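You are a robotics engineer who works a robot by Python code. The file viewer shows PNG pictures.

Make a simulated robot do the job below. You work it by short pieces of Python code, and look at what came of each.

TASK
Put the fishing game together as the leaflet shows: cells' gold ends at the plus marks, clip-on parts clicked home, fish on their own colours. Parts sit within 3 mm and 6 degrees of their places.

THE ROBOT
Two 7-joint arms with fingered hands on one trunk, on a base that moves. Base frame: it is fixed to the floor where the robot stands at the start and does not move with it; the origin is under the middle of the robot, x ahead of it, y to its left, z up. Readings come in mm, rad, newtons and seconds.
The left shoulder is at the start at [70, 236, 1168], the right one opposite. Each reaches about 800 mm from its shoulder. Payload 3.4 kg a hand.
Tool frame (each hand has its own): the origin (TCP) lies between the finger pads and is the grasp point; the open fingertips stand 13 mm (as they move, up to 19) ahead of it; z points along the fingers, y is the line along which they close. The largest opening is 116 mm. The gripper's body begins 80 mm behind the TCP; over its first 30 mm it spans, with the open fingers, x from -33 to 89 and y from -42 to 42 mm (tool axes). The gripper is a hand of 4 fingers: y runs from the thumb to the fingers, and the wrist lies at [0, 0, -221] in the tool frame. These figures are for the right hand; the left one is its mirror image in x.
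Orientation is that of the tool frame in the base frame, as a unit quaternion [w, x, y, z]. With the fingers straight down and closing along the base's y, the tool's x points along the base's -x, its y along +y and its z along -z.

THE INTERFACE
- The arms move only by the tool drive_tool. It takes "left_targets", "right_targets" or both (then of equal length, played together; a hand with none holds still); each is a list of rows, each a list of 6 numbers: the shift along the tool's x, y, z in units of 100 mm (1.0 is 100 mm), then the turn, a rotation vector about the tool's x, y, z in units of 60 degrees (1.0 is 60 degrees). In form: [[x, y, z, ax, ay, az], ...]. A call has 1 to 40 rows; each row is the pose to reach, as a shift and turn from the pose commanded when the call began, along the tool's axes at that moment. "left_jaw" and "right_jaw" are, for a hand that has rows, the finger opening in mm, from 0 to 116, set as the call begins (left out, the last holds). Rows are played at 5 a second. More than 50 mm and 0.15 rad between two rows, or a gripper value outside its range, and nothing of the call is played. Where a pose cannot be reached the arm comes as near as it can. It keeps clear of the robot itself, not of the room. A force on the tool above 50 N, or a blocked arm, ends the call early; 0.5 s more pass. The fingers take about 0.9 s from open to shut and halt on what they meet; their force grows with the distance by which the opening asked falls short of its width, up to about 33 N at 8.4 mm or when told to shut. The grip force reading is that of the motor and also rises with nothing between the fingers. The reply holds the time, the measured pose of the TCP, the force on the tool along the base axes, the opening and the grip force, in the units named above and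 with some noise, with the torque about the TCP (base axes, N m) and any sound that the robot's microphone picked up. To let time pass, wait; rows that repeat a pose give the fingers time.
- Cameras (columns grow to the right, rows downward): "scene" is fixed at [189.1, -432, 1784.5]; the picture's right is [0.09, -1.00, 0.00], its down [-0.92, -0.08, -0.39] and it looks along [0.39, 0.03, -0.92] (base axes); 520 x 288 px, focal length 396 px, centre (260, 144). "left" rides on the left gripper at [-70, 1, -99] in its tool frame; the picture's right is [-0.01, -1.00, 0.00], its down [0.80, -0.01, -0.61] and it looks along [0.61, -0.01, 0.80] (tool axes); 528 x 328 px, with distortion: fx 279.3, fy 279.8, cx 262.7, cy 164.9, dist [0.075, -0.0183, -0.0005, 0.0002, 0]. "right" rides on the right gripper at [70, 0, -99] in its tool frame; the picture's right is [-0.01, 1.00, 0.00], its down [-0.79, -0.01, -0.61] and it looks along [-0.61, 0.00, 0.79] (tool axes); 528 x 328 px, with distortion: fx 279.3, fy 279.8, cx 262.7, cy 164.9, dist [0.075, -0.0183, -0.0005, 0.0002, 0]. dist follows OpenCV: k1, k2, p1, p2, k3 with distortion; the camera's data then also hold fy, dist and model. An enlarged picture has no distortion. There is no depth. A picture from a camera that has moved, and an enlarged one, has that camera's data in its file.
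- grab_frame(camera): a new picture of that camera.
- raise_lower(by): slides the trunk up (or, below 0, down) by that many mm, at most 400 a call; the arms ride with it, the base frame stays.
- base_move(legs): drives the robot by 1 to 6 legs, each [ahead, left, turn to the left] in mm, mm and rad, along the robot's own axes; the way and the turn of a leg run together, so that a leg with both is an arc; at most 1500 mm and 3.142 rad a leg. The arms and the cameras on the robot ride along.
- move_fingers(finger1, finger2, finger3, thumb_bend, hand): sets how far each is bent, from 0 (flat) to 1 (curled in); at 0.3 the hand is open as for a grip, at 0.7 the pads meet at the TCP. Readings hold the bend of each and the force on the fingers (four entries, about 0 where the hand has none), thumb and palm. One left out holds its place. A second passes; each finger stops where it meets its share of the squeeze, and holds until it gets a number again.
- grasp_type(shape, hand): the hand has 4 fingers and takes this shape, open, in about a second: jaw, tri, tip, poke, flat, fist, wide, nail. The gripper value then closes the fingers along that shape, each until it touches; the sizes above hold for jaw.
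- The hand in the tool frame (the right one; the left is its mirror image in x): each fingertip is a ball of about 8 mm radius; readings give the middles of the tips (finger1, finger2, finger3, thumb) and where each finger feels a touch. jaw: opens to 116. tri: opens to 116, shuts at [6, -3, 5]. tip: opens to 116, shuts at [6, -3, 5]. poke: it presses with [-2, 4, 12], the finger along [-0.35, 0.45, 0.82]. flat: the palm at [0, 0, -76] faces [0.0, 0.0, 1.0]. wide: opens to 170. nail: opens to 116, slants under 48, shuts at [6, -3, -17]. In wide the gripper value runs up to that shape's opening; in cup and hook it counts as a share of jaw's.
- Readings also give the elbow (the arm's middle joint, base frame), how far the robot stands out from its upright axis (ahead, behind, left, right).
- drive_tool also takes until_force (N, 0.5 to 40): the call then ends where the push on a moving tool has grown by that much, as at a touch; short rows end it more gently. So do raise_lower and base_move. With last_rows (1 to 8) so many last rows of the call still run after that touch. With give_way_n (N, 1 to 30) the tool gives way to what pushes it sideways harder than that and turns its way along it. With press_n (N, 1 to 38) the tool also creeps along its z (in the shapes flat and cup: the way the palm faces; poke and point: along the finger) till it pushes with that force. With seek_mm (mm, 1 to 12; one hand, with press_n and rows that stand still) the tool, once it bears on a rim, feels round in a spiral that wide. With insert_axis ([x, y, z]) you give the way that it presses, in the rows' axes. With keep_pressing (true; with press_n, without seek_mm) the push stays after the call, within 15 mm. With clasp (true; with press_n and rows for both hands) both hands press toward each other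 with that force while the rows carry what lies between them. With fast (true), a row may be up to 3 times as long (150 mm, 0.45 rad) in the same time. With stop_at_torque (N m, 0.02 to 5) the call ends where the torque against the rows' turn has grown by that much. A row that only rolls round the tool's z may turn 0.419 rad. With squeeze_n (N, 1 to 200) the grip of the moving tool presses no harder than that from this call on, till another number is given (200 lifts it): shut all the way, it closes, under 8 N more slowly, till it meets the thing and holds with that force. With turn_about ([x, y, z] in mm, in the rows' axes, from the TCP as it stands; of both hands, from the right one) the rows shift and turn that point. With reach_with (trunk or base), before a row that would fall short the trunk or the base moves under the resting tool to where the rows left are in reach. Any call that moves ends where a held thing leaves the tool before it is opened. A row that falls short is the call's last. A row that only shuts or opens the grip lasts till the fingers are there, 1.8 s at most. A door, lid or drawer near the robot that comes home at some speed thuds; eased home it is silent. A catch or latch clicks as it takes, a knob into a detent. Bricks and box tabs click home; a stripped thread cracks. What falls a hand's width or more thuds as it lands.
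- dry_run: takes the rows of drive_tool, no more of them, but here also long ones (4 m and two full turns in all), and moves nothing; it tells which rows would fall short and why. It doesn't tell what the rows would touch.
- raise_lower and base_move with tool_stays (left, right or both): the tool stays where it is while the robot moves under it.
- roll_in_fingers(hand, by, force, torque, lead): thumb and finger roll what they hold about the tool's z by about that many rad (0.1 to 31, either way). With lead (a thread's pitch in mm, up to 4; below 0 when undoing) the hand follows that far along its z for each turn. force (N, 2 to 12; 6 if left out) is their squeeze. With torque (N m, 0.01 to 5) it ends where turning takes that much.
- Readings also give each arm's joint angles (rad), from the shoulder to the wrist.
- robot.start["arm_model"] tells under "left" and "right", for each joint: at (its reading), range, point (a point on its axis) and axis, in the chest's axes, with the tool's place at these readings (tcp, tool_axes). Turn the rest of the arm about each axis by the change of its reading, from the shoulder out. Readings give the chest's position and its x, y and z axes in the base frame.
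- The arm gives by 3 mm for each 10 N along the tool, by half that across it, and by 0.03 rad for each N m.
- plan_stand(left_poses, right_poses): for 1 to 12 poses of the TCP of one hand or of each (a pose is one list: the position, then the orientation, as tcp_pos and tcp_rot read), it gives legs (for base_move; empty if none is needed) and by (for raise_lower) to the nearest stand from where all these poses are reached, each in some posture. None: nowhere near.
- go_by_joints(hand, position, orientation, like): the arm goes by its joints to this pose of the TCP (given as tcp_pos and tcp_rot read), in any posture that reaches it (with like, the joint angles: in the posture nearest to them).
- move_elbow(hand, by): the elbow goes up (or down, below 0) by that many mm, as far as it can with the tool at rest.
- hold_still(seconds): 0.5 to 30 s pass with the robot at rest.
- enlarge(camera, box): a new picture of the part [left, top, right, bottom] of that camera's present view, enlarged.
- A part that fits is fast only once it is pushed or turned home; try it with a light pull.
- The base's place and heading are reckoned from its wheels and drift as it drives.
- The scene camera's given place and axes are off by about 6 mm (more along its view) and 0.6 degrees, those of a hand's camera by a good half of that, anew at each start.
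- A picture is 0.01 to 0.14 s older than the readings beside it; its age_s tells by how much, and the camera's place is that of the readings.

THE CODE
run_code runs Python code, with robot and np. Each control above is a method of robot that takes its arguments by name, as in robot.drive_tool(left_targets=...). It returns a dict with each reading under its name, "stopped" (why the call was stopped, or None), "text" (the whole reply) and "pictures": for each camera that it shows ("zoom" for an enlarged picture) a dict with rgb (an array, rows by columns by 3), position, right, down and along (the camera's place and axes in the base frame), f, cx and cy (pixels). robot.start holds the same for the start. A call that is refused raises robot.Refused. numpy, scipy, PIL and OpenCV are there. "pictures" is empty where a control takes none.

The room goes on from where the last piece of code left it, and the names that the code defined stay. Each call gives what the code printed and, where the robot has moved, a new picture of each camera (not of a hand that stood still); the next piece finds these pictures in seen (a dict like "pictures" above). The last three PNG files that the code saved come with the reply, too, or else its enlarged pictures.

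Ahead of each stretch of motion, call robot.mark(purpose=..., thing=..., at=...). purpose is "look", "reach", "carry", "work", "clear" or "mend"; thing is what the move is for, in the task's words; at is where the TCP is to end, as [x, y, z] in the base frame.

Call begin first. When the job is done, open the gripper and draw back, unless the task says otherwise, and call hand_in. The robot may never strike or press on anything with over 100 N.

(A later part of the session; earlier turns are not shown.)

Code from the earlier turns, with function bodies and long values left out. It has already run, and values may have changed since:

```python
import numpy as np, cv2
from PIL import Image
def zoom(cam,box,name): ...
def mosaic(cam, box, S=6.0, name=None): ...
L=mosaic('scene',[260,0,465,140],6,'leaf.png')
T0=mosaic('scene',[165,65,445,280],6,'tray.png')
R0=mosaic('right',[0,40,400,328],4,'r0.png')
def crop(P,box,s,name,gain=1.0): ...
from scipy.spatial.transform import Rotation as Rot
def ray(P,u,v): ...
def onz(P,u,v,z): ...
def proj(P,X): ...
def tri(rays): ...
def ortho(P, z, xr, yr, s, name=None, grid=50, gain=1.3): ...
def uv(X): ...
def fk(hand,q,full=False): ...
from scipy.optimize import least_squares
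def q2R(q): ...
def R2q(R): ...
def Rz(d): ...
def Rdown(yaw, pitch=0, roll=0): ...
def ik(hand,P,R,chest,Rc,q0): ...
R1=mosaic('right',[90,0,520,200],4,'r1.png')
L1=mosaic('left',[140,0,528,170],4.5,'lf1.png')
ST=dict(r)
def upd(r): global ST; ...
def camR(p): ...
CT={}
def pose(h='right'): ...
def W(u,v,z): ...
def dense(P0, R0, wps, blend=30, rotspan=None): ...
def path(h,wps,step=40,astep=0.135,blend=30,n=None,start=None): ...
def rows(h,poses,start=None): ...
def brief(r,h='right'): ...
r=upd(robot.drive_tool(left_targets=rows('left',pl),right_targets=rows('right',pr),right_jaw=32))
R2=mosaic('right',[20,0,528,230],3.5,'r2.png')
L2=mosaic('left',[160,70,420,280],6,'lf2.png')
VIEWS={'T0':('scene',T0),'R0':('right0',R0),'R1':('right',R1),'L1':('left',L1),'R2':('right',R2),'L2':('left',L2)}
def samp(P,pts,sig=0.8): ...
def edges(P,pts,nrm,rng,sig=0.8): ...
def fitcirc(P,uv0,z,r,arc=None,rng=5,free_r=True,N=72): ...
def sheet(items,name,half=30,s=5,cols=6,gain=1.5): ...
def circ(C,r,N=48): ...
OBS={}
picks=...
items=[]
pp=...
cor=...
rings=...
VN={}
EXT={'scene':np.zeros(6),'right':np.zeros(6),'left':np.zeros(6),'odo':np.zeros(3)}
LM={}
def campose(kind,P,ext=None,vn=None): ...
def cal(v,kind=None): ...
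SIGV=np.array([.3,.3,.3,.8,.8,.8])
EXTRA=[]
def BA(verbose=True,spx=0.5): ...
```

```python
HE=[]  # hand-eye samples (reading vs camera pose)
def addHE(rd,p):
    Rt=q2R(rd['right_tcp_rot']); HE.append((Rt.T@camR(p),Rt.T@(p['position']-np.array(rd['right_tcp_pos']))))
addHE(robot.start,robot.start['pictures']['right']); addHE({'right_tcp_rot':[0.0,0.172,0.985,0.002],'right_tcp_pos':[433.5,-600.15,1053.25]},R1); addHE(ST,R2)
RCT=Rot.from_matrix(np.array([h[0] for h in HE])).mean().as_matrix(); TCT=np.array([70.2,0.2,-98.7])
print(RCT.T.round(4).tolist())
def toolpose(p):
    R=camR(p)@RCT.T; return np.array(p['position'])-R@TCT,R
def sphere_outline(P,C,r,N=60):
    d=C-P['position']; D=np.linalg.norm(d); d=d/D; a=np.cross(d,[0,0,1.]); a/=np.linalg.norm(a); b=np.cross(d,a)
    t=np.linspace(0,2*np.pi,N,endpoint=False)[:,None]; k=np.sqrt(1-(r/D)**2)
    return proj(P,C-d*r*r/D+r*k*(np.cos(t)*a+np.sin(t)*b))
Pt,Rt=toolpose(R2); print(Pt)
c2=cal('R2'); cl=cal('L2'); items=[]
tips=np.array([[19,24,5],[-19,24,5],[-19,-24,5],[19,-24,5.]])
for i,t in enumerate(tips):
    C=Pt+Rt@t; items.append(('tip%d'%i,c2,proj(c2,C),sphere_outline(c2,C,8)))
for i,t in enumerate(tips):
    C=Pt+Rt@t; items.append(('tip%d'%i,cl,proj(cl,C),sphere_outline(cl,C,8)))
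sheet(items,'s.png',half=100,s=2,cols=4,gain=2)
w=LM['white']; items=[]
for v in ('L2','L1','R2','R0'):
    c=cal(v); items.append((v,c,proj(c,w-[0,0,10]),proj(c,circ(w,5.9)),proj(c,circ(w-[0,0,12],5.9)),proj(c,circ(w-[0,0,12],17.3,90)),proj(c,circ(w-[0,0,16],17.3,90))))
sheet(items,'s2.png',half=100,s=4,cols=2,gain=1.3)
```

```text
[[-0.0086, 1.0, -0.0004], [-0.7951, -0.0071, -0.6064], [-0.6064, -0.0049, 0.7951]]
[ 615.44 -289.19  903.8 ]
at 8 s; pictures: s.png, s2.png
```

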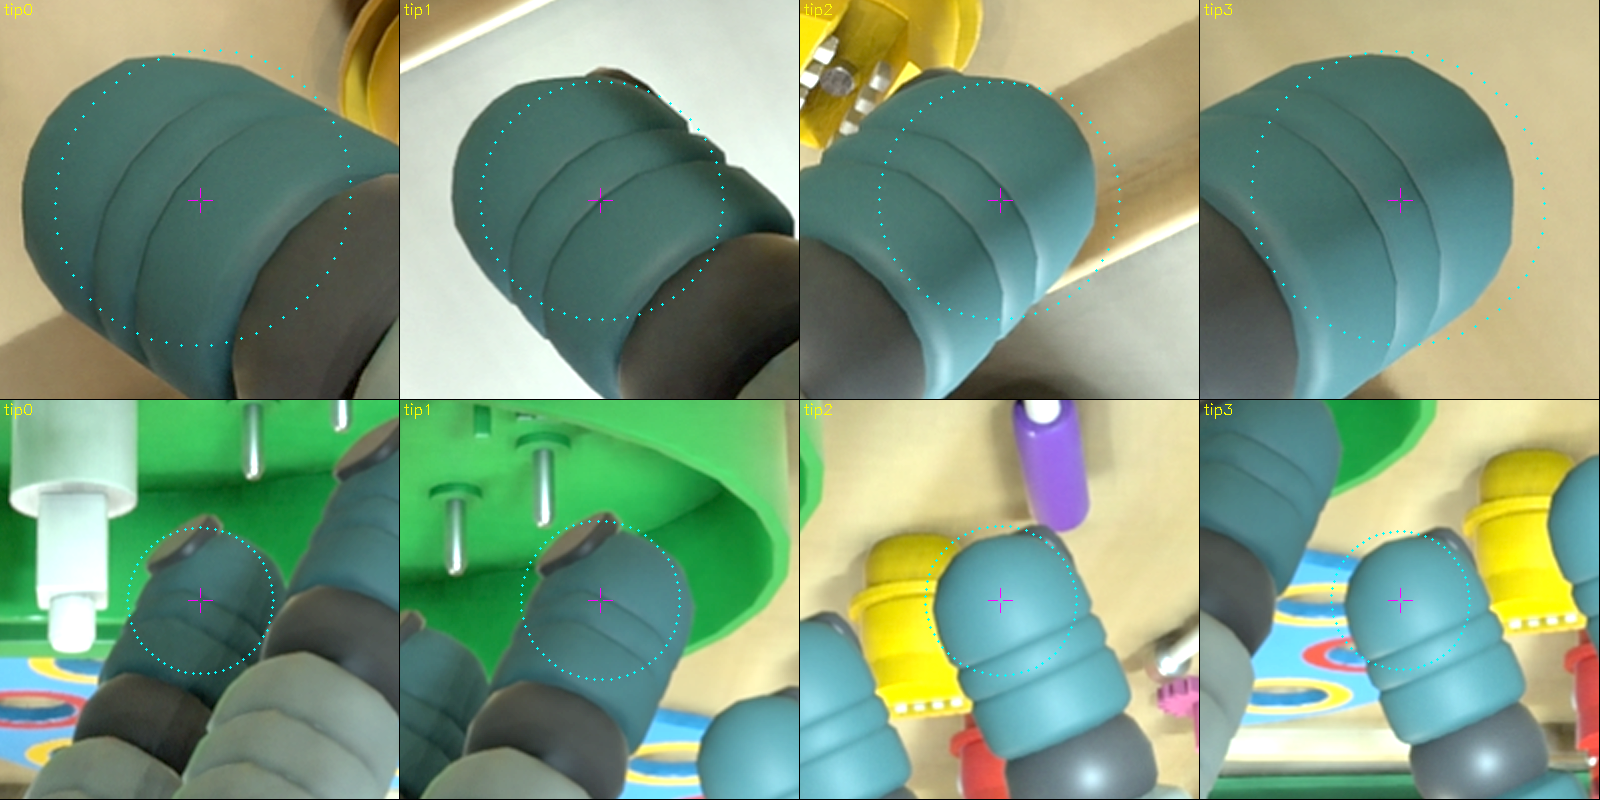

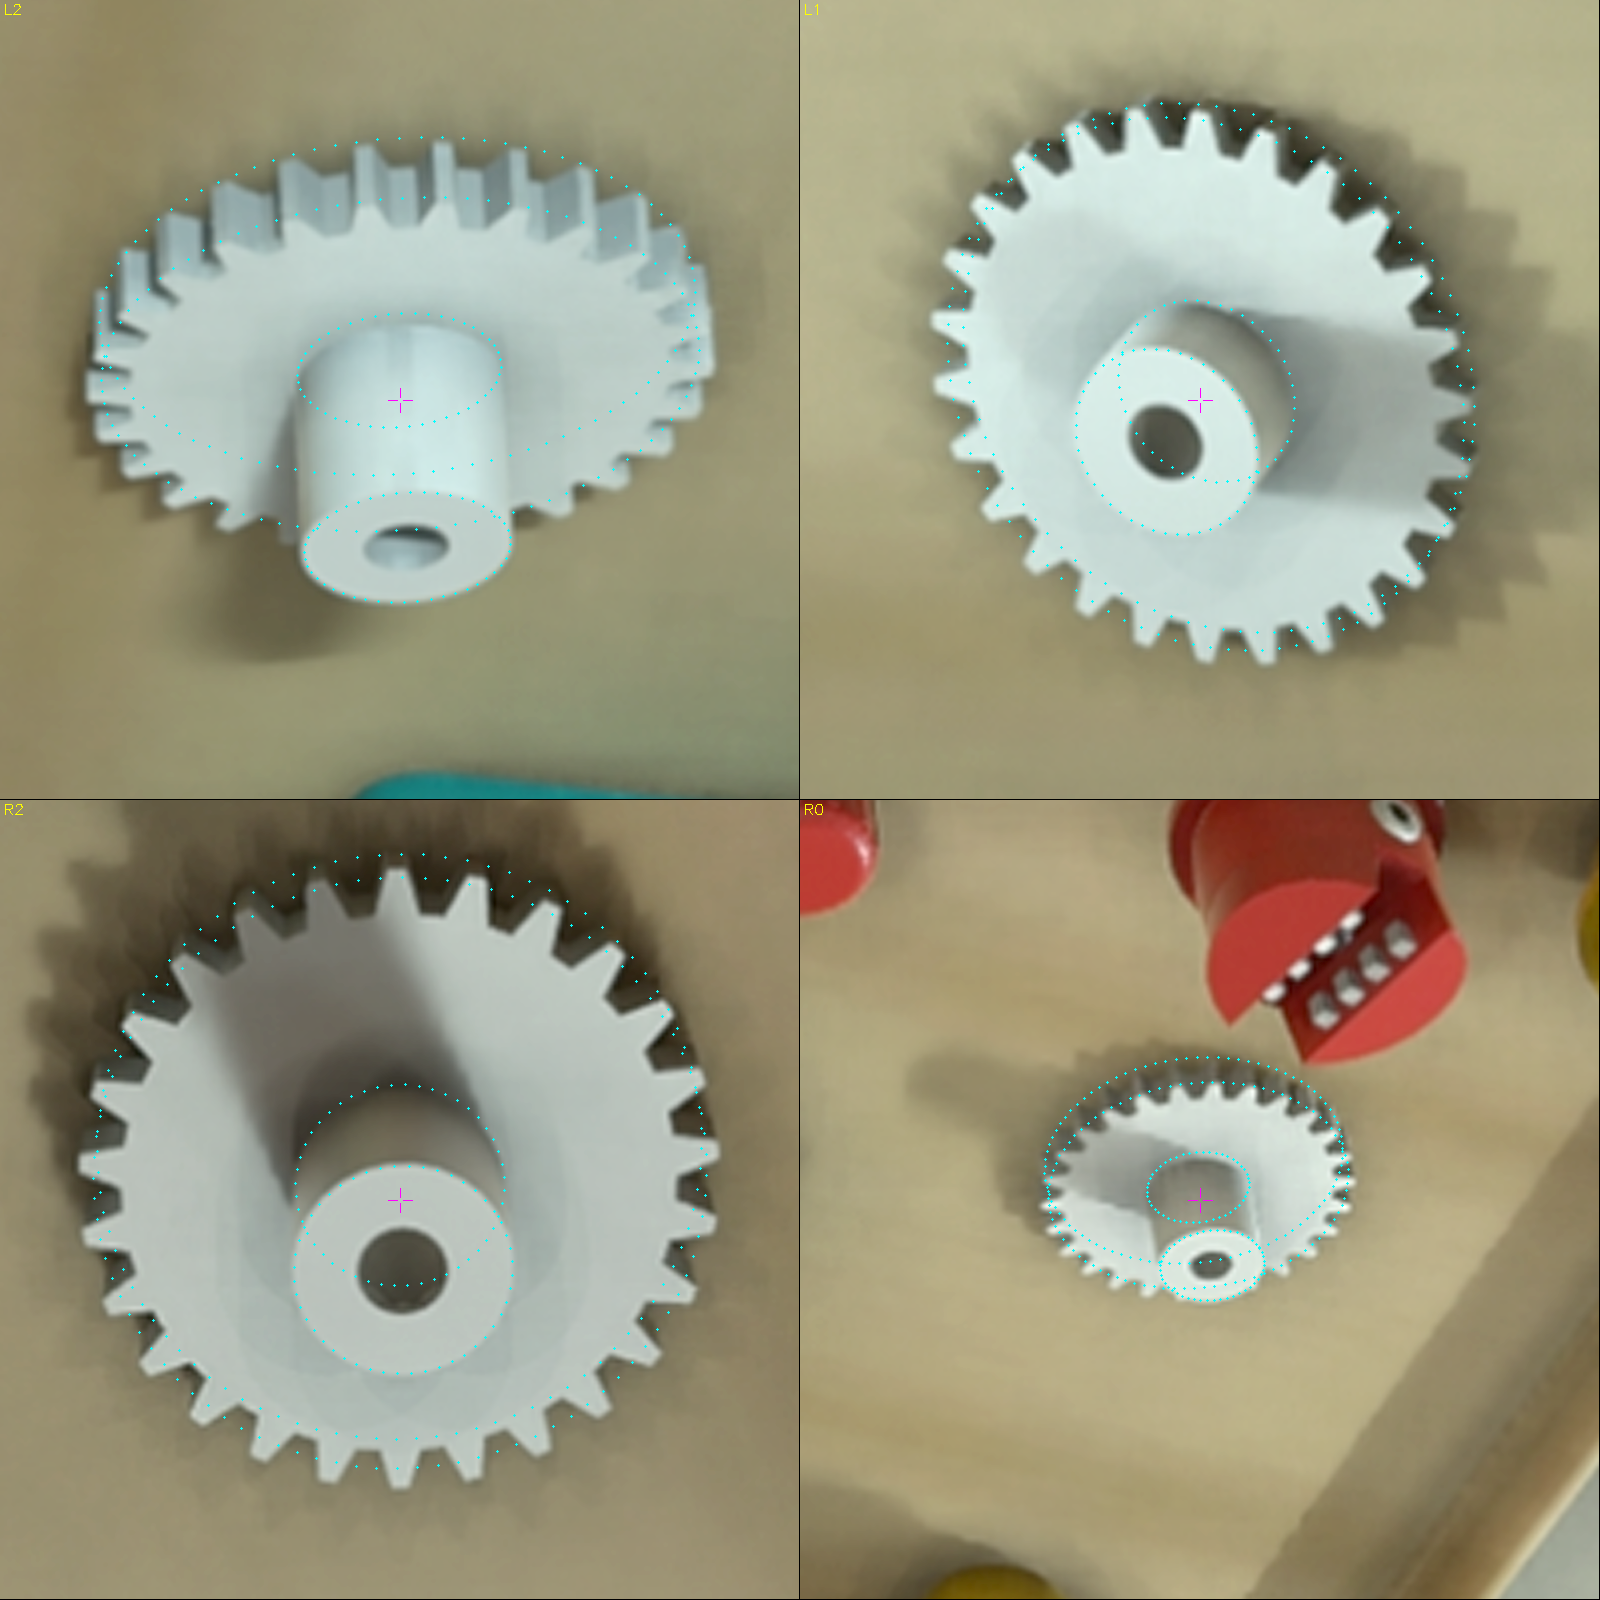

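```python
TIPOBS=[]
for t,dd in zip(tips,[(-16,2),(-14,-2),(-12.5,-2),(-15.5,1)]):
    TIPOBS.append((t.copy(),proj(c2,Pt+Rt@t)+np.array(dd)))
def tipres(D,ext):
    C,R=campose('right',R2,ext); P0,R0=toolpose(R2); out=[]
    for t,o in TIPOBS:
        d=(P0+R0@t-C)@R; out.append((np.array([R2['cx'],R2['cy']])+R2['f']*d[:2]/d[2]-o)/3)
    return np.concatenate(out)
EXTRA.append(tipres); BA()
GH=np.degrees(np.arctan2(*(LM['hold1']-LM['hold2'])[[1,0]])); print(GH)
GH=-19.3
def G(u,v,z): return np.array([LM['spin'][0],LM['spin'][1],0])+Rz(GH)@np.array([u,v,z],float)
def toG(X): return Rz(GH).T@(np.array(X)-np.array([LM['spin'][0],LM['spin'][1],0]))
for k in LM: print(k,toG(LM[k]))
def onplane(P,uv_,p0,n):
    o,d=ray(P,*uv_); return o+d*((p0-o)@n)/(d@n)
cl=cal('L2')
for nm,p,x in [('tip',(742,697),-19),('dist',(722,762),-19),('knuckle',(660,895),-19),('base',(752,1130),-19),('tipb',(938,735),-19),('distb',(970,812),-19),('knuckleb',(1045,945),-19),('baseb',(980,1125),-19),('tip3',(830,772),19),('dist3',(863,850),19),('kn3',(916,965),19),('base3',(868,1125),19)]:
    print(nm,Rt.T@(onplane(cl,p,Pt+Rt@[x,0,0],Rt[:,0])-Pt))
def wire(v,lines,box,s,name,gain=1.6):
    P=cal(v) if isinstance(v,str) else v
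    x0,y0,x1,y1=[int(b) for b in box]
    M=np.array([[s,0,s*(0.5-x0)-0.5],[0,s,s*(0.5-y0)-0.5]],float)
    im=cv2.warpAffine(P['rgb'],M,(int((x1-x0)*s),int((y1-y0)*s)),flags=cv2.INTER_CUBIC)
    im=(255*((im/255.*gain).clip(0,1))**0.75).astype(np.uint8)
    for Ln in lines:
        for q in (proj(P,np.array(Ln)).reshape(-1,2)-[x0,y0])*s-0.5: cv2.circle(im,(int(round(q[0]*4)),int(round(q[1]*4))),4,(255,0,255),-1,cv2.LINE_AA,2)
    if name: Image.fromarray(im).save(name)
    return im
def around(v,X,half,lines=(),s=3,name=None,gain=1.6):
    P=cal(v) if isinstance(v,str) else v
    c=proj(P,X); d=(np.array(X)-P['position'])@P['along']; h=half*P['f']/d
    im=wire(P,lines,[c[0]-h,c[1]-h,c[0]+h,c[1]+h],s/(2*h),None,gain); im=cv2.resize(im,(s,s)) if im.shape[:2]!=(s,s) else im
    if name: Image.fromarray(im).save(name)
    return im
def multi(vs,X,half,lines=(),name='m.png',size=600,cols=3,gain=1.6):
    t=[around(v,X,half,lines,size,None,gain) for v in vs]
    cols=min(cols,len(t))
    while len(t)%cols: t.append(np.zeros_like(t[0]))
    Image.fromarray(np.vstack([np.hstack(t[i:i+cols]) for i in range(0,len(t),cols)])).save(name)
multi(['T0','R0','R1','L1','L2'],G(0,0,800),110,[circ(G(0,0,816),88,90),circ(G(0,0,816),85,90),circ(G(0,0,788),85,90),circ(G(0,0,785),88,90)],'m.png')
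multi(['T0','R0','R1','L1','L2'],G(46,25,792),30,[],'m2.png',gain=3)
```

```text
cost 51.6 dof 95
scene [-5.18  1.93 -4.45 -0.67 -2.47 -4.87] [1.92 2.1  1.18 2.2  2.06 1.96]
right [ 1.6   3.37  4.14  6.45 -5.78 -5.43] [0.24 0.25 0.57 1.28 1.35 1.31]
left [ 0.45  1.87 -1.07  4.59 -3.31  0.01] [0.6  0.8  0.67 1.39 1.41 1.22]
odo [-2.39  1.08 -0.45] [0.75 0.73 1.46]
L1 [ 0.15  0.19  0.   -0.37  0.73 -0.34]
L2 [-0.14 -0.16 -0.01  0.56 -0.86  0.34]
R0 [-0.03  0.13 -0.15 -0.28 -0.22 -0.1 ]
R1 [ 0.06 -0.16  0.23  0.76  0.18 -0.03]
R2 [-0.24  0.2   0.01 -0.29 -0.39 -0.11]
T0 [-0.03  0.01 -0.01 -0.01 -0.03 -0.06]
hold1 [ 554.52 -384.66  813.09] [0.36 0.32 0.67]
hold2 [ 509.37 -368.88  813.06] [0.33 0.32 0.66]
min1 [ 449.16 -568.52  799.82] [0.59 0.43 1.7 ]
min2 [ 443.34 -585.47  799.3 ] [0.48 0.45 0.77]
orange [ 715.34 -393.81  801.34] [0.5  0.46 0.66]
pin1 [ 543.7  -487.45  804.79] [0.42 0.36 0.69]
pin2 [ 521.1  -506.97  804.78] [0.42 0.37 0.69]
pin3 [ 488.58 -501.81  804.79] [0.41 0.37 0.69]
pink [ 628.1  -749.04  801.34] [0.83 0.71 0.68]
plus1 [ 483.62 -580.5   799.59] [0.48 0.44 0.75]
plus2 [ 477.74 -597.57  799.66] [0.5  0.45 0.76]
ring0 [ 515.89 -698.3   791.23] [0.75 0.64 1.17]
ring1 [ 516.74 -745.61  791.23] [0.8  0.75 1.18]
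ring2 [ 483.76 -779.57  791.23] [0.8  0.83 1.18]
ring3 [ 436.51 -780.21  791.23] [0.75 0.83 1.18]
ring4 [ 402.47 -747.25  791.23] [0.69 0.76 1.18]
ring5 [ 401.75 -699.95  791.23] [0.64 0.65 1.18]
ring6 [ 434.61 -666.07  791.23] [0.62 0.58 1.18]
ring7 [ 481.92 -665.34  791.23] [0.67 0.58 1.18]
spin [ 500.37 -467.74  846.35] [0.38 0.34 0.66]
white [ 626.73 -272.45  801.32] [0.37 0.35 0.66]
-19.267798387895628
hold1 [ 23.65  96.31 813.09]
hold2 [-24.18  96.28 813.06]
min1 [ -15.02 -112.05  799.82]
min2 [ -14.92 -129.97  799.3 ]
orange [178.45 140.83 801.34]
pin1 [ 47.41  -4.28 804.79]
pin2 [ 32.53 -30.18 804.78]
pin3 [  0.14 -36.06 804.79]
pink [ 213.53 -223.28  801.34]
plus1 [  21.47 -111.96  799.59]
plus2 [  21.55 -130.01  799.66]
ring0 [  90.86 -212.48  791.23]
ring1 [ 107.29 -256.84  791.23]
ring2 [  87.39 -299.8   791.23]
ring3 [  43.01 -316.02  791.23]
ring4 [  -0.01 -296.16  791.23]
ring5 [ -16.32 -251.76  791.23]
ring6 [   3.49 -208.92  791.23]
ring7 [  47.9  -192.59  791.23]
spin [  0.     0.   846.35]
white [ 54.72 226.08 801.32]
tip [-19.    26.78   2.15]
dist [-19.    31.97 -12.14]
knuckle [-19.    46.49 -39.87]
base [-19.    27.13 -80.43]
tipb [-19.  -24.3   2.5]
distb [-19.   -31.7  -13.42]
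knuckleb [-19.   -49.9  -39.79]
baseb [-19.   -27.73 -77.14]
tip3 [ 19.   -24.42   3.62]
dist3 [ 19.   -32.98 -13.75]
kn3 [ 19.   -46.66 -38.8 ]
base3 [ 19.   -30.23 -74.49]
at 8 s; pictures: m.png, m2.png
```

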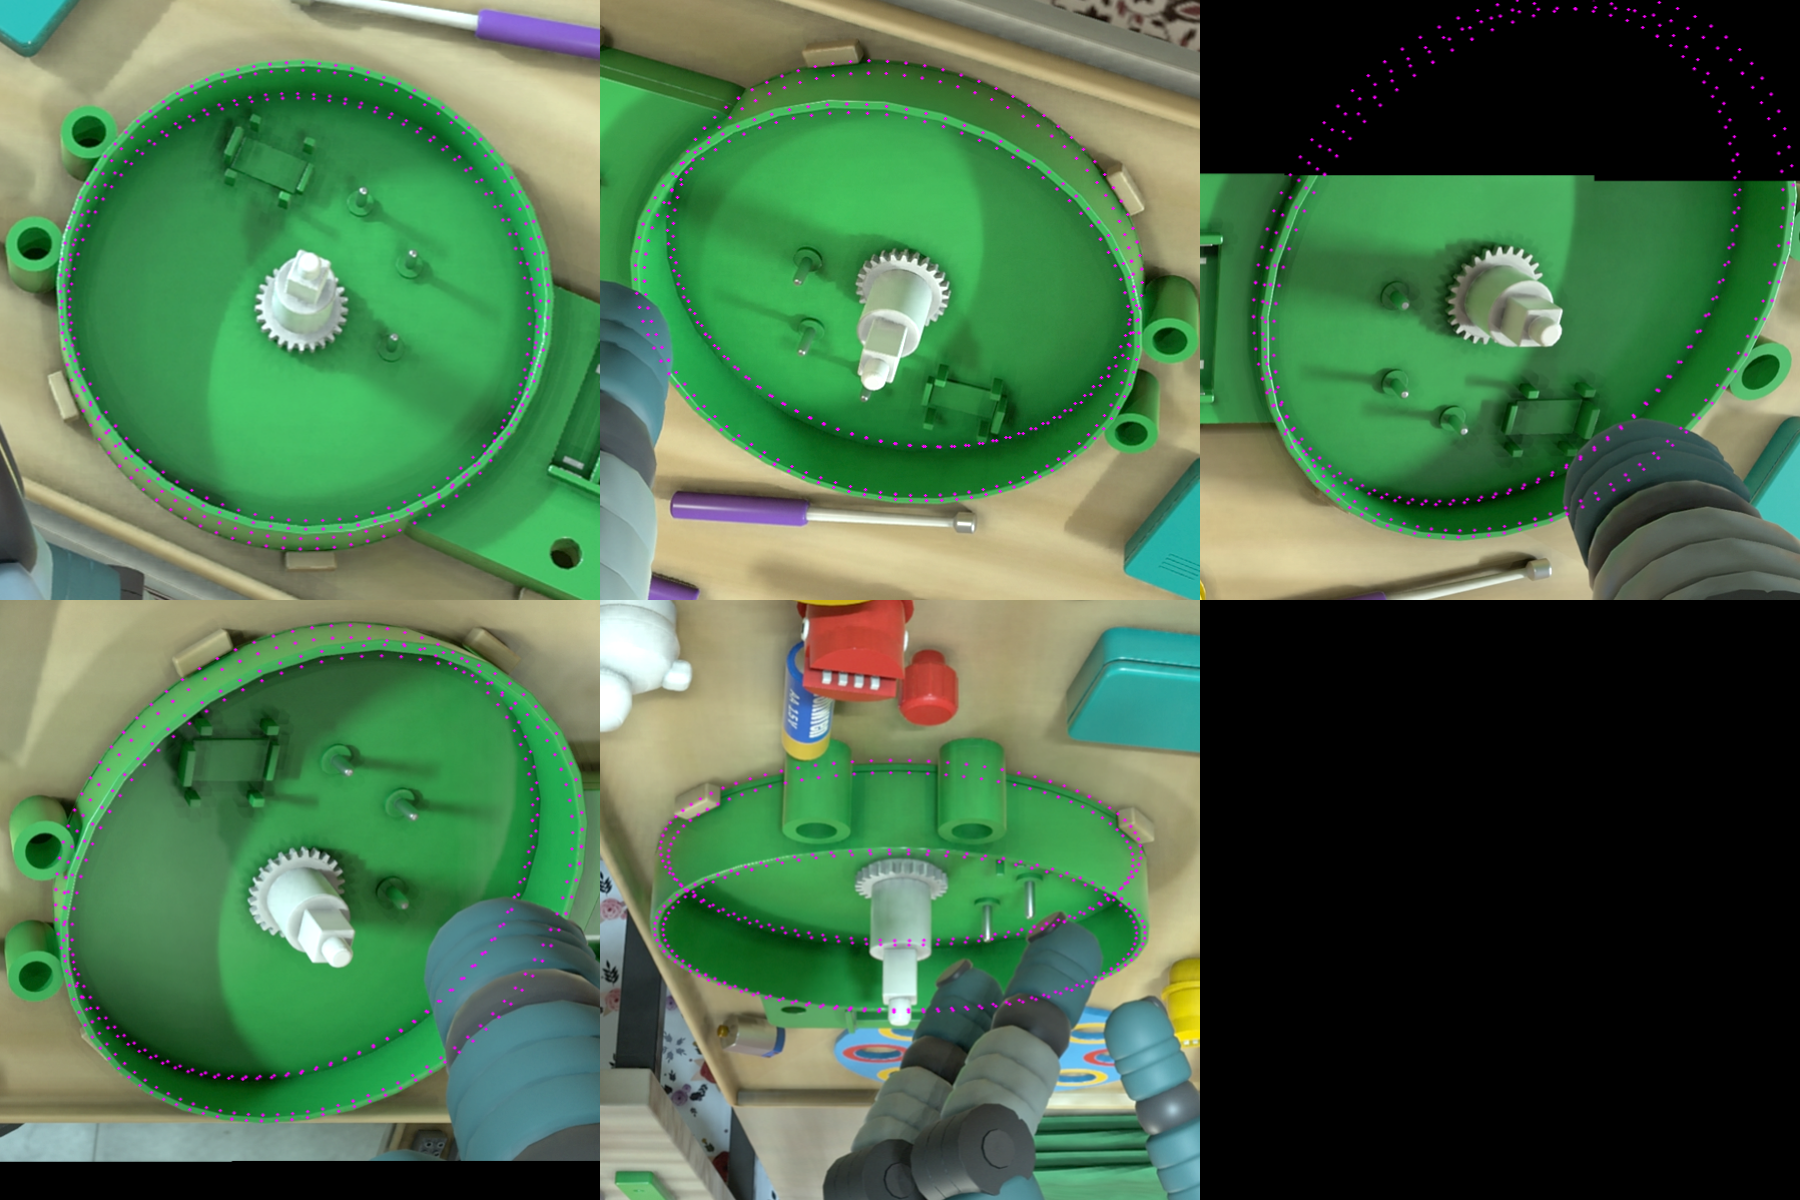

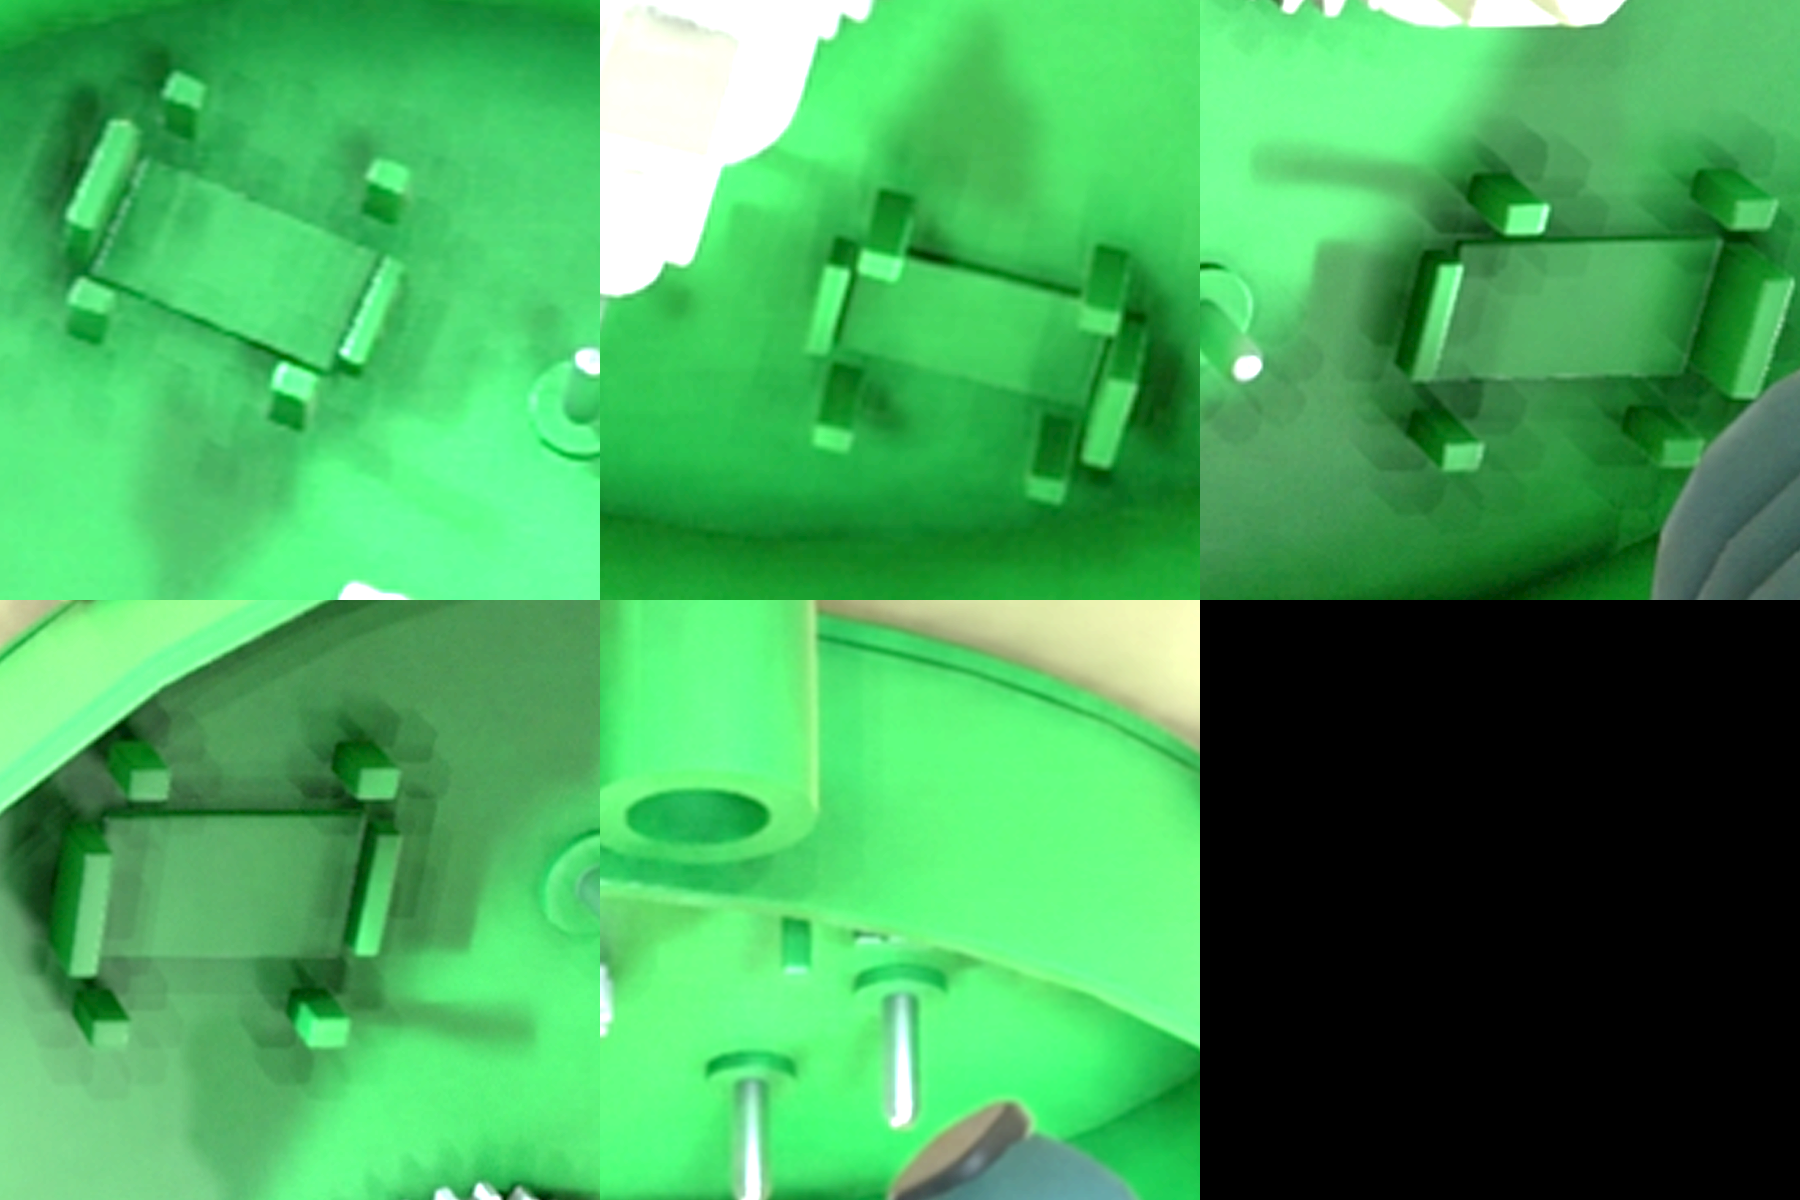

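```python
def mpx(vs,X,half,pts,size=600,cols=3):
    # sheet coordinates -> rays
    cols=min(cols,len(vs)); out=[]
    for (x,y) in pts:
        i=int(y//size)*cols+int(x//size); v=vs[i]; P=cal(v) if isinstance(v,str) else v
        c=proj(P,X); d=(np.array(X)-P['position'])@P['along']; h=half*P['f']/d; s=size/(2*h)
        x0,y0,x1,y1=[int(b) for b in (c[0]-h,c[1]-h,c[0]+h,c[1]+h)]
        sx=size/(x1-x0); sy=size/(y1-y0)
        out.append((P,np.array([x0+(x%size+.5)/sx,y0+(y%size+.5)/sy])))
    return out
def mtri(vs,X,half,pts,**k):
    return tri([ray(P,*p) for P,p in mpx(vs,X,half,pts,**k)])
vs=['T0','R0','R1','L1','L2']; X0=G(46,25,792)
for nm,p in {'clip far left':[(185,88),(1046,492),(1679,451),(150,784)],'clip far right':[(388,176),(832,439),(1462,455),(379,782)],
 'clip near left':[(91,297),(1100,321),(1753,214),(110,1031)],'clip near right':[(294,381),(880,267),(1526,218),(327,1031)],
 'wall left':[(102,174),(1111,424),(1761,336),(91,914)],'wall right':[(372,312),(829,310),(1439,322),(379,893)],
 'padNL':[(91,273),(1720,240)],'padNR':[(327,370),(1459,245),(344,958)],'padFL':[(148,160),(1684,374),(106,819)],'padFR':[(381,257),(363,816)],
 'boss1':[(577,407),(901,980)]}.items():
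    X,e=mtri(vs,X0,30,p); print(nm,toG(X),e)
# ---- clearance model
FLOOR=785.3
def hand_spheres(op):
    y=op/2+8; k=(y-24)/42
    dist=(32.3+k*33,-13+k*0); kn=(47.5+k*15,-39+k*2); base=(29,-78)
    pts=[];tag=[]
    for x in (19,-19):
        for sg in (1,-1):
            ch=[(y,5,8.3),(dist[0],dist[1],9.3),(kn[0],kn[1],12),(base[0],base[1],12.5)]
            for j in range(3):
                for t in np.linspace(0,1,5,endpoint=False):
                    a=np.array(ch[j])*(1-t)+np.array(ch[j+1])*t; pts.append([x,sg*a[0],a[1],a[2]]); tag.append(('A' if x>0 else 'B')+('t' if j==0 else 'f'))
    for x in np.linspace(-23,23,4):
        for yy in np.linspace(-32,32,5):
            for z in (-88,-112): pts.append([x,yy,z,11]); tag.append('palm')
    for x in (45,60,78):
        for yy in (-8,8):
            for z in (-97,-115): pts.append([x,yy,z,15]); tag.append('cam')
    for z,rr in ((-150,45),(-185,50),(-221,62)): pts.append([0,0,z,rr]); tag.append('wrist')
    return np.array(pts),np.array(tag)
def sd_cyl(X,c,r,z0,z1,rin=0):
    d=np.linalg.norm(X[:,:2]-np.array(c)[:2],axis=1); a=np.maximum(d-r,rin-d) if rin else d-r; b=np.maximum(X[:,2]-z1,z0-X[:,2])
    return np.hypot(np.maximum(a,0),np.maximum(b,0))+np.minimum(np.maximum(a,b),0)
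def sd_box(X,c,hd,half,z1,z0=700):
    Y=(X-np.array([c[0],c[1],(z0+z1)/2]))@Rz(hd); q=np.abs(Y)-np.array([half[0],half[1],(z1-z0)/2])
    return np.linalg.norm(np.maximum(q,0),axis=1)+np.minimum(q.max(1),0)
OB={}
def cyl(n,c,r,z1,z0=700,rin=0): c=np.array(c); OB[n]=lambda X:sd_cyl(X,c,r,z0,z1,rin)
def box(n,c,hd,half,z1,z0=700): c=np.array(c); OB[n]=lambda X:sd_box(X,c,hd,half,z1,z0)
cT=cal('T0')
OB['floor']=lambda X:X[:,2]-FLOOR
cyl('wall',G(0,0,0),88.5,815.5,rin=85); cyl('bowlfloor',G(0,0,0),86,788.3); cyl('spin1',G(0,0,0),11,822); cyl('spin2',G(0,0,0),8.5,839); cyl('spin3',G(0,0,0),4.2,846.5); cyl('spingear',G(0,0,0),17.5,795)
for k in ('pin1','pin2','pin3'): cyl(k,LM[k],2,805)
for k in ('hold1','hold2'): cyl(k,LM[k],10.5,813.2)
box('cradle',G(47.4,31,0),GH,(13,16),797.5); box('deck',G(-8,-115,0),GH,(52,36),805.5); box('baywalls',G(3,-121,0),GH,(29,19),812)
tc=[onz(cT,*p,799) for p in ((47,636),(381,49),(1645,546),(1437,1258))]; print([toG(t) for t in tc])
for i in range(4):
    a,b=tc[i],tc[(i+1)%4]; box('rim%d'%i,(a+b)/2,np.degrees(np.arctan2(*(b-a)[[1,0]])),(np.linalg.norm(b-a)/2,3),799)
FISH0={'rf1':(101,592),'rf2':(293,499),'rf3':(1360,552),'rf4':(1508,578),'yf1':(381,217),'yf2':(196,463),'yf3':(790,263),'yf4':(1091,529)}
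for k,p in FISH0.items(): c=onz(cT,*p,821); cyl(k,c,15,824); print(k,toG(c))
for k,rr in (('white',17.7),('pink',14),('orange',20.5)): cyl(k,LM[k],rr,790.3); cyl(k+'hub',LM[k],6,801.4)
cyl('duck',onz(cT,285,662,805),18,824); cyl('knob',onz(cT,416,523,805),8,806); cyl('disc',np.mean([LM['ring%d'%i] for i in range(8)],0),84,791.5); cyl('dischub',np.mean([LM['ring%d'%i] for i in range(8)],0),15,808)
def segbox(n,a,b,z,hw,z1):
    a=onz(cT,*a,z);b=onz(cT,*b,z); box(n,(a+b)/2,np.degrees(np.arctan2(*(b-a)[[1,0]])),(np.linalg.norm(b-a)/2,hw),z1); return a,b
print(segbox('batA',(365,585),(461,637),792.5,7.2,800)); print(segbox('batB',(508,230),(551,148),792.5,7.2,800))
print(segbox('cover',(465,445),(556,341),800,22,801)); print(segbox('rodA',(724,429),(1006,476),791,6,797)); print(segbox('rodB',(1276,488),(1024,350),791,6,797)); print(segbox('motor',(1092,1075),(1153,1036),795,10,801))
lb=onz(cal(L,'scene'),850,824,783); ln=Rz(GH)@np.array([-np.sin(np.radians(60)),0,np.cos(np.radians(60))])
OB['leaflet']=lambda X:(X-lb)@ln
def clear(P,R,op,skip=(),act=None,skipact=(),full=False):
    S,tag=hand_spheres(op); X=S[:,:3]@R.T+P; out=[]
    for k,f in OB.items():
        if k in skip: continue
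        d=f(X)-S[:,3]
        if act and k in skipact: d=np.where(tag==act+'t',99,d)
        i=d.argmin(); out.append((round(float(d[i]),1),k,str(tag[i])))
    out.sort(); return out[:4] if full else out[0]
PA=np.array([19,0,5.]); PB=np.array([-19,0,5.])
def scan(C,pair,op,pitches,skip=(),skipact=(),yaws=range(-60,260,20)):
    pt=PA if pair=='A' else PB
    print('     '+' '.join('%5d'%y for y in yaws))
    for p in pitches:
        o=[]
        for y in yaws:
            R=Rdown(y,p); o.append(clear(np.array(C)-R@pt,R,op,skip,pair,skipact)[0])
        print('%s%3d '%(pair,p)+' '.join('%5.1f'%x for x in o))
for k in ('pin1','pin2','pin3'):
    print(k); C=LM[k]*[1,1,0]+[0,0,803.5]
    scan(C,'A',20,(0,15,25,35),skip=(k,),skipact=('bowlfloor','spingear')); scan(C,'B',20,(-15,-25,-35),skip=(k,),skipact=('bowlfloor','spingear'))
```

```text
clip far left [ 59.25  43.72 799.4 ] [0.08, 0.25, 0.31, 0.08]
clip far right [ 59.23  21.81 799.36] [0.18, 0.23, 0.07, 0.08]
clip near left [ 35.38  43.69 799.02] [0.24, 0.21, 0.03, 0.09]
clip near right [ 35.44  21.88 799.14] [0.16, 0.18, 0.1, 0.17]
wall left [ 47.21  47.69 800.21] [0.14, 0.3, 0.21, 0.04]
wall right [ 47.29  18.14 794.22] [0.28, 0.19, 0.14, 0.21]
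padNL [ 40.49  45.38 791.12] [0.13, 0.13]
padNR [ 40.41  19.56 791.84] [0.28, 0.19, 0.12]
padFL [ 53.83  45.33 791.69] [0.46, 0.32, 0.21]
padFR [ 53.95  19.84 790.83] [0.16, 0.16]
boss1 [ 47.87  -4.11 789.23] [0.17, 0.17]
[array([-102.23,  283.65,  799.  ]), array([229.7 , 283.97, 799.  ]), array([ 230.3 , -344.05,  799.  ]), array([-101.03, -346.25,  799.  ])]
rf1 [-79.69 264.5  821.  ]
rf2 [ -6.53 208.7  821.  ]
rf3 [ 163.99 -225.62  821.  ]
rf4 [ 178.98 -287.6   821.  ]
yf1 [135.87 235.85 821.  ]
yf2 [ -9.  255.6 821. ]
yf3 [192.16  54.5  821.  ]
yf4 [ 125.57 -115.37  821.  ]
(array([ 536.25, -301.56,  792.5 ]), array([ 515.83, -346.85,  792.5 ]))
(array([ 720.5 , -346.99,  792.5 ]), array([ 766.97, -363.13,  792.5 ]))
(array([ 604.74, -339.3 ,  800.  ]), array([ 660.63, -375.54,  800.  ]))
(array([ 627.31, -456.04,  791.  ]), array([ 615.6, -585.4,  791. ]))
(array([ 620.78, -707.64,  791.  ]), array([ 680.08, -592.47,  791.  ]))
(array([ 350.26, -625.21,  795.  ]), array([ 368.37, -650.18,  795.  ]))
pin1
       -60   -40   -20     0    20    40    60    80   100   120   140   160   180   200   220   240
A  0  -7.5  -8.5 -10.0  -7.1  -8.4  -9.9 -10.5  -6.0  -8.3 -17.1  -9.8  -2.2 -14.2 -14.6  -1.8 -10.5
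A 15  -8.6  -8.7  -9.9  -8.3  -9.4  -8.5  -9.4   0.6 -11.5 -11.5  -8.7  -2.2 -12.5 -13.0  -6.5  -3.9
A 25  -4.2  -4.2  -4.2  -4.2  -4.2 -13.2  -6.8  -2.8  -8.2  -8.7  -6.7  -2.2 -10.2  -8.6  -7.2   0.6
A 35  -2.4  -1.8  -2.2  -1.9  -6.6 -15.0  -2.4  -3.5  -4.5  -4.8  -2.6  -2.2  -4.7  -4.2  -4.1  -1.5
       -60   -40   -20     0    20    40    60    80   100   120   140   160   180   200   220   240
B-15 -11.5  -8.7  -2.2 -12.5 -13.0  -6.5  -3.9 -12.2  -8.9  -8.6  -8.7  -9.9  -8.3  -9.4  -8.5  -9.4
B-25  -8.7  -6.7  -2.2 -10.2  -8.6  -7.2   0.6 -11.6  -9.2  -4.2  -4.2  -4.2  -4.2  -4.2 -13.2  -6.8
B-35  -4.8  -2.6  -2.2  -4.7  -4.2  -4.1  -1.5  -8.6 -14.7  -2.4  -1.8  -2.2  -1.9  -6.6 -15.0  -2.4
pin2
       -60   -40   -20     0    20    40    60    80   100   120   140   160   180   200   220   240
A  0 -10.1  -9.8 -10.1 -10.0 -11.1  -8.8  -5.0 -15.3 -13.2  -1.8 -16.0 -13.2  -2.1 -11.1  -8.8 -10.1
A 15  -6.7  -8.5  -7.7  -8.2 -13.1  -0.6 -10.7 -15.0 -12.2  -1.3 -14.7 -15.4  -8.1  -3.6 -13.9  -5.8
A 25  -2.7  -3.8  -3.6 -12.9  -9.4  -2.3 -11.5 -11.2 -10.3  -0.2 -10.7 -11.5  -9.7  -0.1 -12.3 -11.6
A 35  -1.5   1.4  -4.5 -17.7  -6.1  -4.3  -7.2  -7.6  -4.9   1.8  -6.7  -7.4  -6.4  -3.4  -8.2 -15.1
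       -60   -40   -20     0    20    40    60    80   100   120   140   160   180   200   220   240
B-15  -1.3 -14.7 -15.4  -8.1  -3.6 -13.9  -5.8  -8.1  -8.3  -6.7  -8.5  -7.7  -8.2 -13.1  -0.6 -10.7
B-25  -0.2 -10.7 -11.5  -9.7  -0.1 -12.3 -11.6  -3.7  -3.7  -2.7  -3.8  -3.6 -12.9  -9.4  -2.3 -11.5
B-35   1.8  -6.7  -7.4  -6.4  -3.4  -8.2 -15.1  -2.7   1.0  -1.5   1.4  -4.5 -17.7  -6.1  -4.3  -7.2
pin3
       -60   -40   -20     0    20    40    60    80   100   120   140   160   180   200   220   240
A  0  -5.0  -6.1 -17.4  -7.1  -5.0 -12.3  -7.8  -6.8 -12.8  -5.9  -6.1 -17.4  -7.1  -4.7  -7.2  -6.0
A 15  -1.8 -13.3 -11.9  -2.6  -9.8 -13.7  -8.1  -6.9 -14.1 -10.3  -2.2 -10.8 -14.4  -2.6  -0.4   0.3
A 25  -5.6 -17.6  -9.3  -4.9 -12.4 -14.6  -8.1  -6.9 -14.2 -12.6  -6.0  -8.5 -18.2  -6.4   2.6   2.7
A 35  -9.3 -15.8  -7.4  -8.2 -12.6 -16.2  -4.9  -4.4 -16.2 -13.7  -8.5  -6.5 -15.0  -9.6   0.8   1.2
       -60   -40   -20     0    20    40    60    80   100   120   140   160   180   200   220   240
B-15 -10.3  -2.2 -10.8 -14.4  -2.6  -0.4   0.3   0.4  -0.4  -1.8 -13.3 -11.9  -2.6  -9.8 -13.7  -8.1
B-25 -12.6  -6.0  -8.5 -18.2  -6.4   2.6   2.7   1.9   2.6  -5.6 -17.6  -9.3  -4.9 -12.4 -14.6  -8.1
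B-35 -13.7  -8.5  -6.5 -15.0  -9.6   0.8   1.2   1.9   1.9  -9.3 -15.8  -7.4  -8.2 -12.6 -16.2  -4.9
at 8 s; pictures: none, as the robot has not moved
```

```python
_hs=hand_spheres
from functools import lru_cache
@lru_cache(None)
def hand_spheres(op):
    if not isinstance(op,tuple): return _hs(op)
    Sa,ta=_hs(op[0]); Sb,tb=_hs(op[1]); m=np.char.startswith(ta,'B')
    return np.where(m[:,None],Sb,Sa),ta
def best(C,pair,op,pitches,skip=(),skipact=(),yaws=np.arange(-60,300,5),top=3):
    pt=PA if pair=='A' else PB
    for p in pitches:
        o=[]
        for y in yaws:
            R=Rdown(y,p); o.append(clear(np.array(C)-R@pt,R,op,skip,pair,skipact))
        c=np.array([x[0] for x in o]); idx=[i for i in range(len(c)) if c[i]>=c[i-1] and c[i]>c[(i+1)%len(c)]]
        idx=sorted(idx,key=lambda i:-c[i])[:top]
        print(pair,p,[(int(yaws[i]),)+o[i] for i in idx])
saved=dict(OB)
for k,g,rr in (('pin1','white',17.7),('pin2','pink',14),('pin3','orange',20.5)):
    print(k); C=LM[k]*[1,1,0]+[0,0,803.5+4]
    best(C,'A',18,(10,20,25,30,35),skip=(k,),skipact=('bowlfloor','spingear')); best(C,'B',18,(-10,-20,-25,-30,-35,-40),skip=(k,),skipact=('bowlfloor','spingear'))
    cyl('P'+g,LM[k],rr,794.5); cyl('P'+g+'hub',LM[k],6,805.6)
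OB.clear(); OB.update(saved)
```

```text
pin1
A 10 [(85, 1.1, 'spin3', 'Bf'), (230, 1.0, 'spin2', 'Af'), (155, 0.1, 'spin1', 'Bt')]
A 20 [(235, 2.8, 'spin2', 'Af'), (75, 2.1, 'spin2', 'Af'), (155, 1.1, 'spin1', 'Bt')]
A 25 [(75, 2.7, 'spin3', 'Bf'), (155, 2.0, 'cradle', 'At'), (235, 2.0, 'spin3', 'Bf')]
A 30 [(70, 3.0, 'wall', 'Af'), (240, 2.9, 'wall', 'Af'), (-55, 2.7, 'wall', 'Bt')]
A 35 [(-55, 2.8, 'pin2', 'At'), (5, 2.4, 'cradle', 'At'), (70, 2.3, 'wall', 'Af')]
B -10 [(265, 1.1, 'spin3', 'Af'), (50, 1.0, 'spin2', 'Bf'), (-25, 0.1, 'spin1', 'At')]
B -20 [(55, 2.8, 'spin2', 'Bf'), (255, 2.1, 'spin2', 'Bf'), (-25, 1.1, 'spin1', 'At')]
B -25 [(255, 2.7, 'spin3', 'Af'), (-25, 2.0, 'cradle', 'Bt'), (55, 2.0, 'spin3', 'Af')]
B -30 [(250, 3.0, 'wall', 'Bf'), (60, 2.9, 'wall', 'Bf'), (125, 2.7, 'wall', 'At')]
B -35 [(125, 2.8, 'pin2', 'Bt'), (185, 2.4, 'cradle', 'Bt'), (250, 2.3, 'wall', 'Bf')]
B -40 [(180, 2.2, 'cradle', 'Bt'), (-35, 2.1, 'cradle', 'Bt'), (130, 2.1, 'pin2', 'Bt')]
pin2
A 10 [(190, 0.7, 'spin2', 'Af'), (45, 0.2, 'spin2', 'Af'), (120, -2.5, 'spin1', 'Bt')]
A 20 [(40, 2.1, 'spin3', 'Bf'), (195, 1.6, 'spin3', 'Bf'), (120, -1.7, 'spin1', 'Bt')]
A 25 [(200, 1.8, 'spin1', 'Af'), (35, 1.3, 'spin2', 'Af'), (-20, 0.3, 'wall', 'Bt')]
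A 30 [(270, 3.3, 'wall', 'Bt'), (-25, 1.8, 'Pwhitehub', 'At'), (35, 1.3, 'spin3', 'Bf')]
A 35 [(270, 3.6, 'Pwhitehub', 'At'), (205, 1.0, 'spin1', 'Af'), (-30, 0.8, 'Pwhitehub', 'At')]
B -10 [(10, 0.7, 'spin2', 'Bf'), (225, 0.2, 'spin2', 'Bf'), (-60, -2.5, 'spin1', 'At')]
B -20 [(220, 2.1, 'spin3', 'Af'), (15, 1.6, 'spin3', 'Af'), (-60, -1.7, 'spin1', 'At')]
B -25 [(20, 1.8, 'spin1', 'Bf'), (215, 1.3, 'spin2', 'Bf'), (75, 0.3, 'spin2', 'Bf')]
B -30 [(90, 3.3, 'wall', 'At'), (155, 1.8, 'Pwhitehub', 'Bt'), (215, 1.3, 'spin3', 'Af')]
B -35 [(90, 3.6, 'Pwhitehub', 'Bt'), (25, 1.0, 'spin1', 'Bf'), (150, 0.8, 'Pwhitehub', 'Bt')]
B -40 [(90, 3.0, 'Pwhitehub', 'Bt'), (210, 1.3, 'spin1', 'Bf'), (25, 1.1, 'spin3', 'Af')]
pin3
A 10 [(250, 1.2, 'wall', 'Bt'), (-60, 0.7, 'spin1', 'Af'), (205, 0.3, 'wall', 'Bt')]
A 20 [(240, 2.7, 'Ppinkhub', 'At'), (215, 2.6, 'wall', 'Bt'), (285, 2.5, 'wall', 'Bt')]
A 25 [(225, 5.0, 'wall', 'Bt'), (280, 3.6, 'Ppinkhub', 'At'), (145, -1.6, 'spin3', 'Bf')]
A 30 [(225, 4.8, 'Ppinkhub', 'At'), (280, 3.6, 'Ppinkhub', 'At'), (70, -1.0, 'spin1', 'Bt')]
A 35 [(225, 4.0, 'spin1', 'Af'), (275, 2.8, 'Ppinkhub', 'At'), (70, 0.3, 'spin2', 'Bt')]
B -10 [(70, 1.2, 'wall', 'At'), (120, 0.7, 'spin1', 'Bf'), (25, 0.3, 'wall', 'At')]
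B -20 [(60, 2.7, 'Ppinkhub', 'Bt'), (35, 2.6, 'wall', 'At'), (105, 2.5, 'wall', 'At')]
B -25 [(45, 5.0, 'wall', 'At'), (100, 3.6, 'Ppinkhub', 'Bt'), (-35, -1.6, 'spin3', 'Af')]
B -30 [(45, 4.8, 'Ppinkhub', 'Bt'), (100, 3.6, 'Ppinkhub', 'Bt'), (250, -1.0, 'spin1', 'At')]
B -35 [(45, 4.0, 'spin1', 'Bf'), (95, 2.8, 'Ppinkhub', 'Bt'), (250, 0.3, 'spin2', 'At')]
B -40 [(95, 2.8, 'Ppinkhub', 'Bt'), (50, 2.4, 'Ppinkhub', 'Bt'), (250, 1.0, 'spin2', 'At')]
at 8 s; pictures: none, as the robot has not moved
```

```python
PLt,RLt=pose('left'); SL=hand_spheres(116)[0]; XL=(SL[:,:3]*[-1,1,1])@RLt.T+PLt
OB['lefthand']=lambda X:(np.linalg.norm(X[:,None]-XL[None],axis=2)-SL[:,3]).min(1)
CH=np.array(ST['chest position']); RC=np.array(ST['chest axes']).T
if abs(np.degrees(np.arctan2(RC[1,0],RC[0,0]))+20)>5: RC=RC.T
print(RC)
for g in ('white','pink','orange'):
    print(g); scan(LM[g]*[1,1,0]+[0,0,799],'B',22,(-30,),skip=(g+'hub',),skipact=(g,'floor'),yaws=range(-20,200,10))
for g,ys in (('white',(20,40,120)),('pink',(70,90,110)),('orange',(60,90,120)),('pin1',(60,125)),('pin2',(90,)),('pin3',(45,100))):
    for y in ys:
        R=Rdown(y,-30); P=LM[g]*[1,1,0]+[0,0,800]-R@PB
        print(g,y,*ik('right',P,R,CH,RC,np.array(ST['right_joint angles'])))
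```

```text
[[ 0.94  0.34  0.  ]
 [-0.34  0.94  0.  ]
 [-0.   -0.    1.  ]]
white
       -20   -10     0    10    20    30    40    50    60    70    80    90   100   110   120   130   140   150   160   170   180   190
B-30   4.8   9.1   9.8   6.0   3.0   2.5   3.3   5.0   2.6   0.9   2.2   2.7  -1.7  -3.3  -1.8   1.6   7.6  15.0  17.8  13.3   6.9   2.7
pink
       -20   -10     0    10    20    30    40    50    60    70    80    90   100   110   120   130   140   150   160   170   180   190
B-30  -3.0  -2.2  -7.9 -11.4 -11.2  -8.5  -8.3  -8.3  -8.3  -8.3  -9.0 -10.7 -10.7  -9.4  -7.0  -4.4  -1.4   1.8   3.1   2.3  -0.9  -3.9
orange
       -20   -10     0    10    20    30    40    50    60    70    80    90   100   110   120   130   140   150   160   170   180   190
B-30   7.6   7.0   7.0   7.5   8.7  11.1  14.5  15.0  15.1  16.0  16.7  15.9  13.1  10.8   9.0   7.7   7.1   7.0   7.4   8.5  10.4  10.7
white 20 [ 1.18 -0.04 -1.58  1.14 -1.67  1.87  2.1 ] 0.0010379035885225915 [ 319.58 -195.13 -102.34]
white 40 [ 1.22 -0.08 -1.66  1.18 -1.74  1.89  1.84] 0.001102504848911473 [ 320.49 -183.23  -94.63]
white 120 [ 1.46 -0.02 -1.99  1.72 -2.06  1.61  0.98] 0.0006581820119342842 [ 337.91 -203.72  -39.65]
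pink 70 [ 1.38  0.82 -1.81  1.19 -2.04  1.41  0.52] 0.0013077671204260826 [ 269.28 -415.65  -43.85]
pink 90 [ 1.42  0.95 -1.86  1.38 -2.13  1.25  0.31] 0.0012816191490679983 [ 246.43 -440.    -34.54]
pink 110 [ 1.43  1.06 -1.89  1.52 -2.2   1.08  0.05] 0.0015788631988172324 [ 221.38 -460.13  -28.93]
orange 60 [ 1.32 -0.02 -1.74  0.91 -1.89  1.77  1.16] 0.0021504610029620024 [ 330.68 -200.51  -72.01]
orange 90 [ 1.4   0.1  -1.86  1.26 -1.98  1.63  0.9 ] 0.0012237390548619084 [ 336.96 -235.29  -54.68]
orange 120 [ 1.49  0.23 -1.98  1.55 -2.11  1.41  0.62] 0.000958411723486978 [ 338.2  -271.29  -31.06]
pin1 60 [ 1.34  0.71 -1.83  1.93 -1.94  1.78  1.48] 0.00036560767343741233 [ 285.35 -391.38  -58.22]
pin1 125 [ 1.66  0.83 -2.3   2.31 -2.44  1.39  0.77] 0.0014324112217506716 [ 269.45 -420.83    0.62]
pin2 90 [ 1.46  0.86 -2.04  2.2  -2.21  1.65  1.13] 0.0008567329709051049 [ 263.02 -424.39  -34.2 ]
pin3 45 [ 1.27  0.89 -1.78  2.06 -1.9   1.8   1.69] 0.0003873297726750572 [ 251.52 -428.46  -62.73]
pin3 100 [ 1.5   0.93 -2.17  2.37 -2.35  1.62  1.08] 0.0012375313095933577 [ 248.19 -439.62  -26.93]
at 8 s; pictures: none, as the robot has not moved
```

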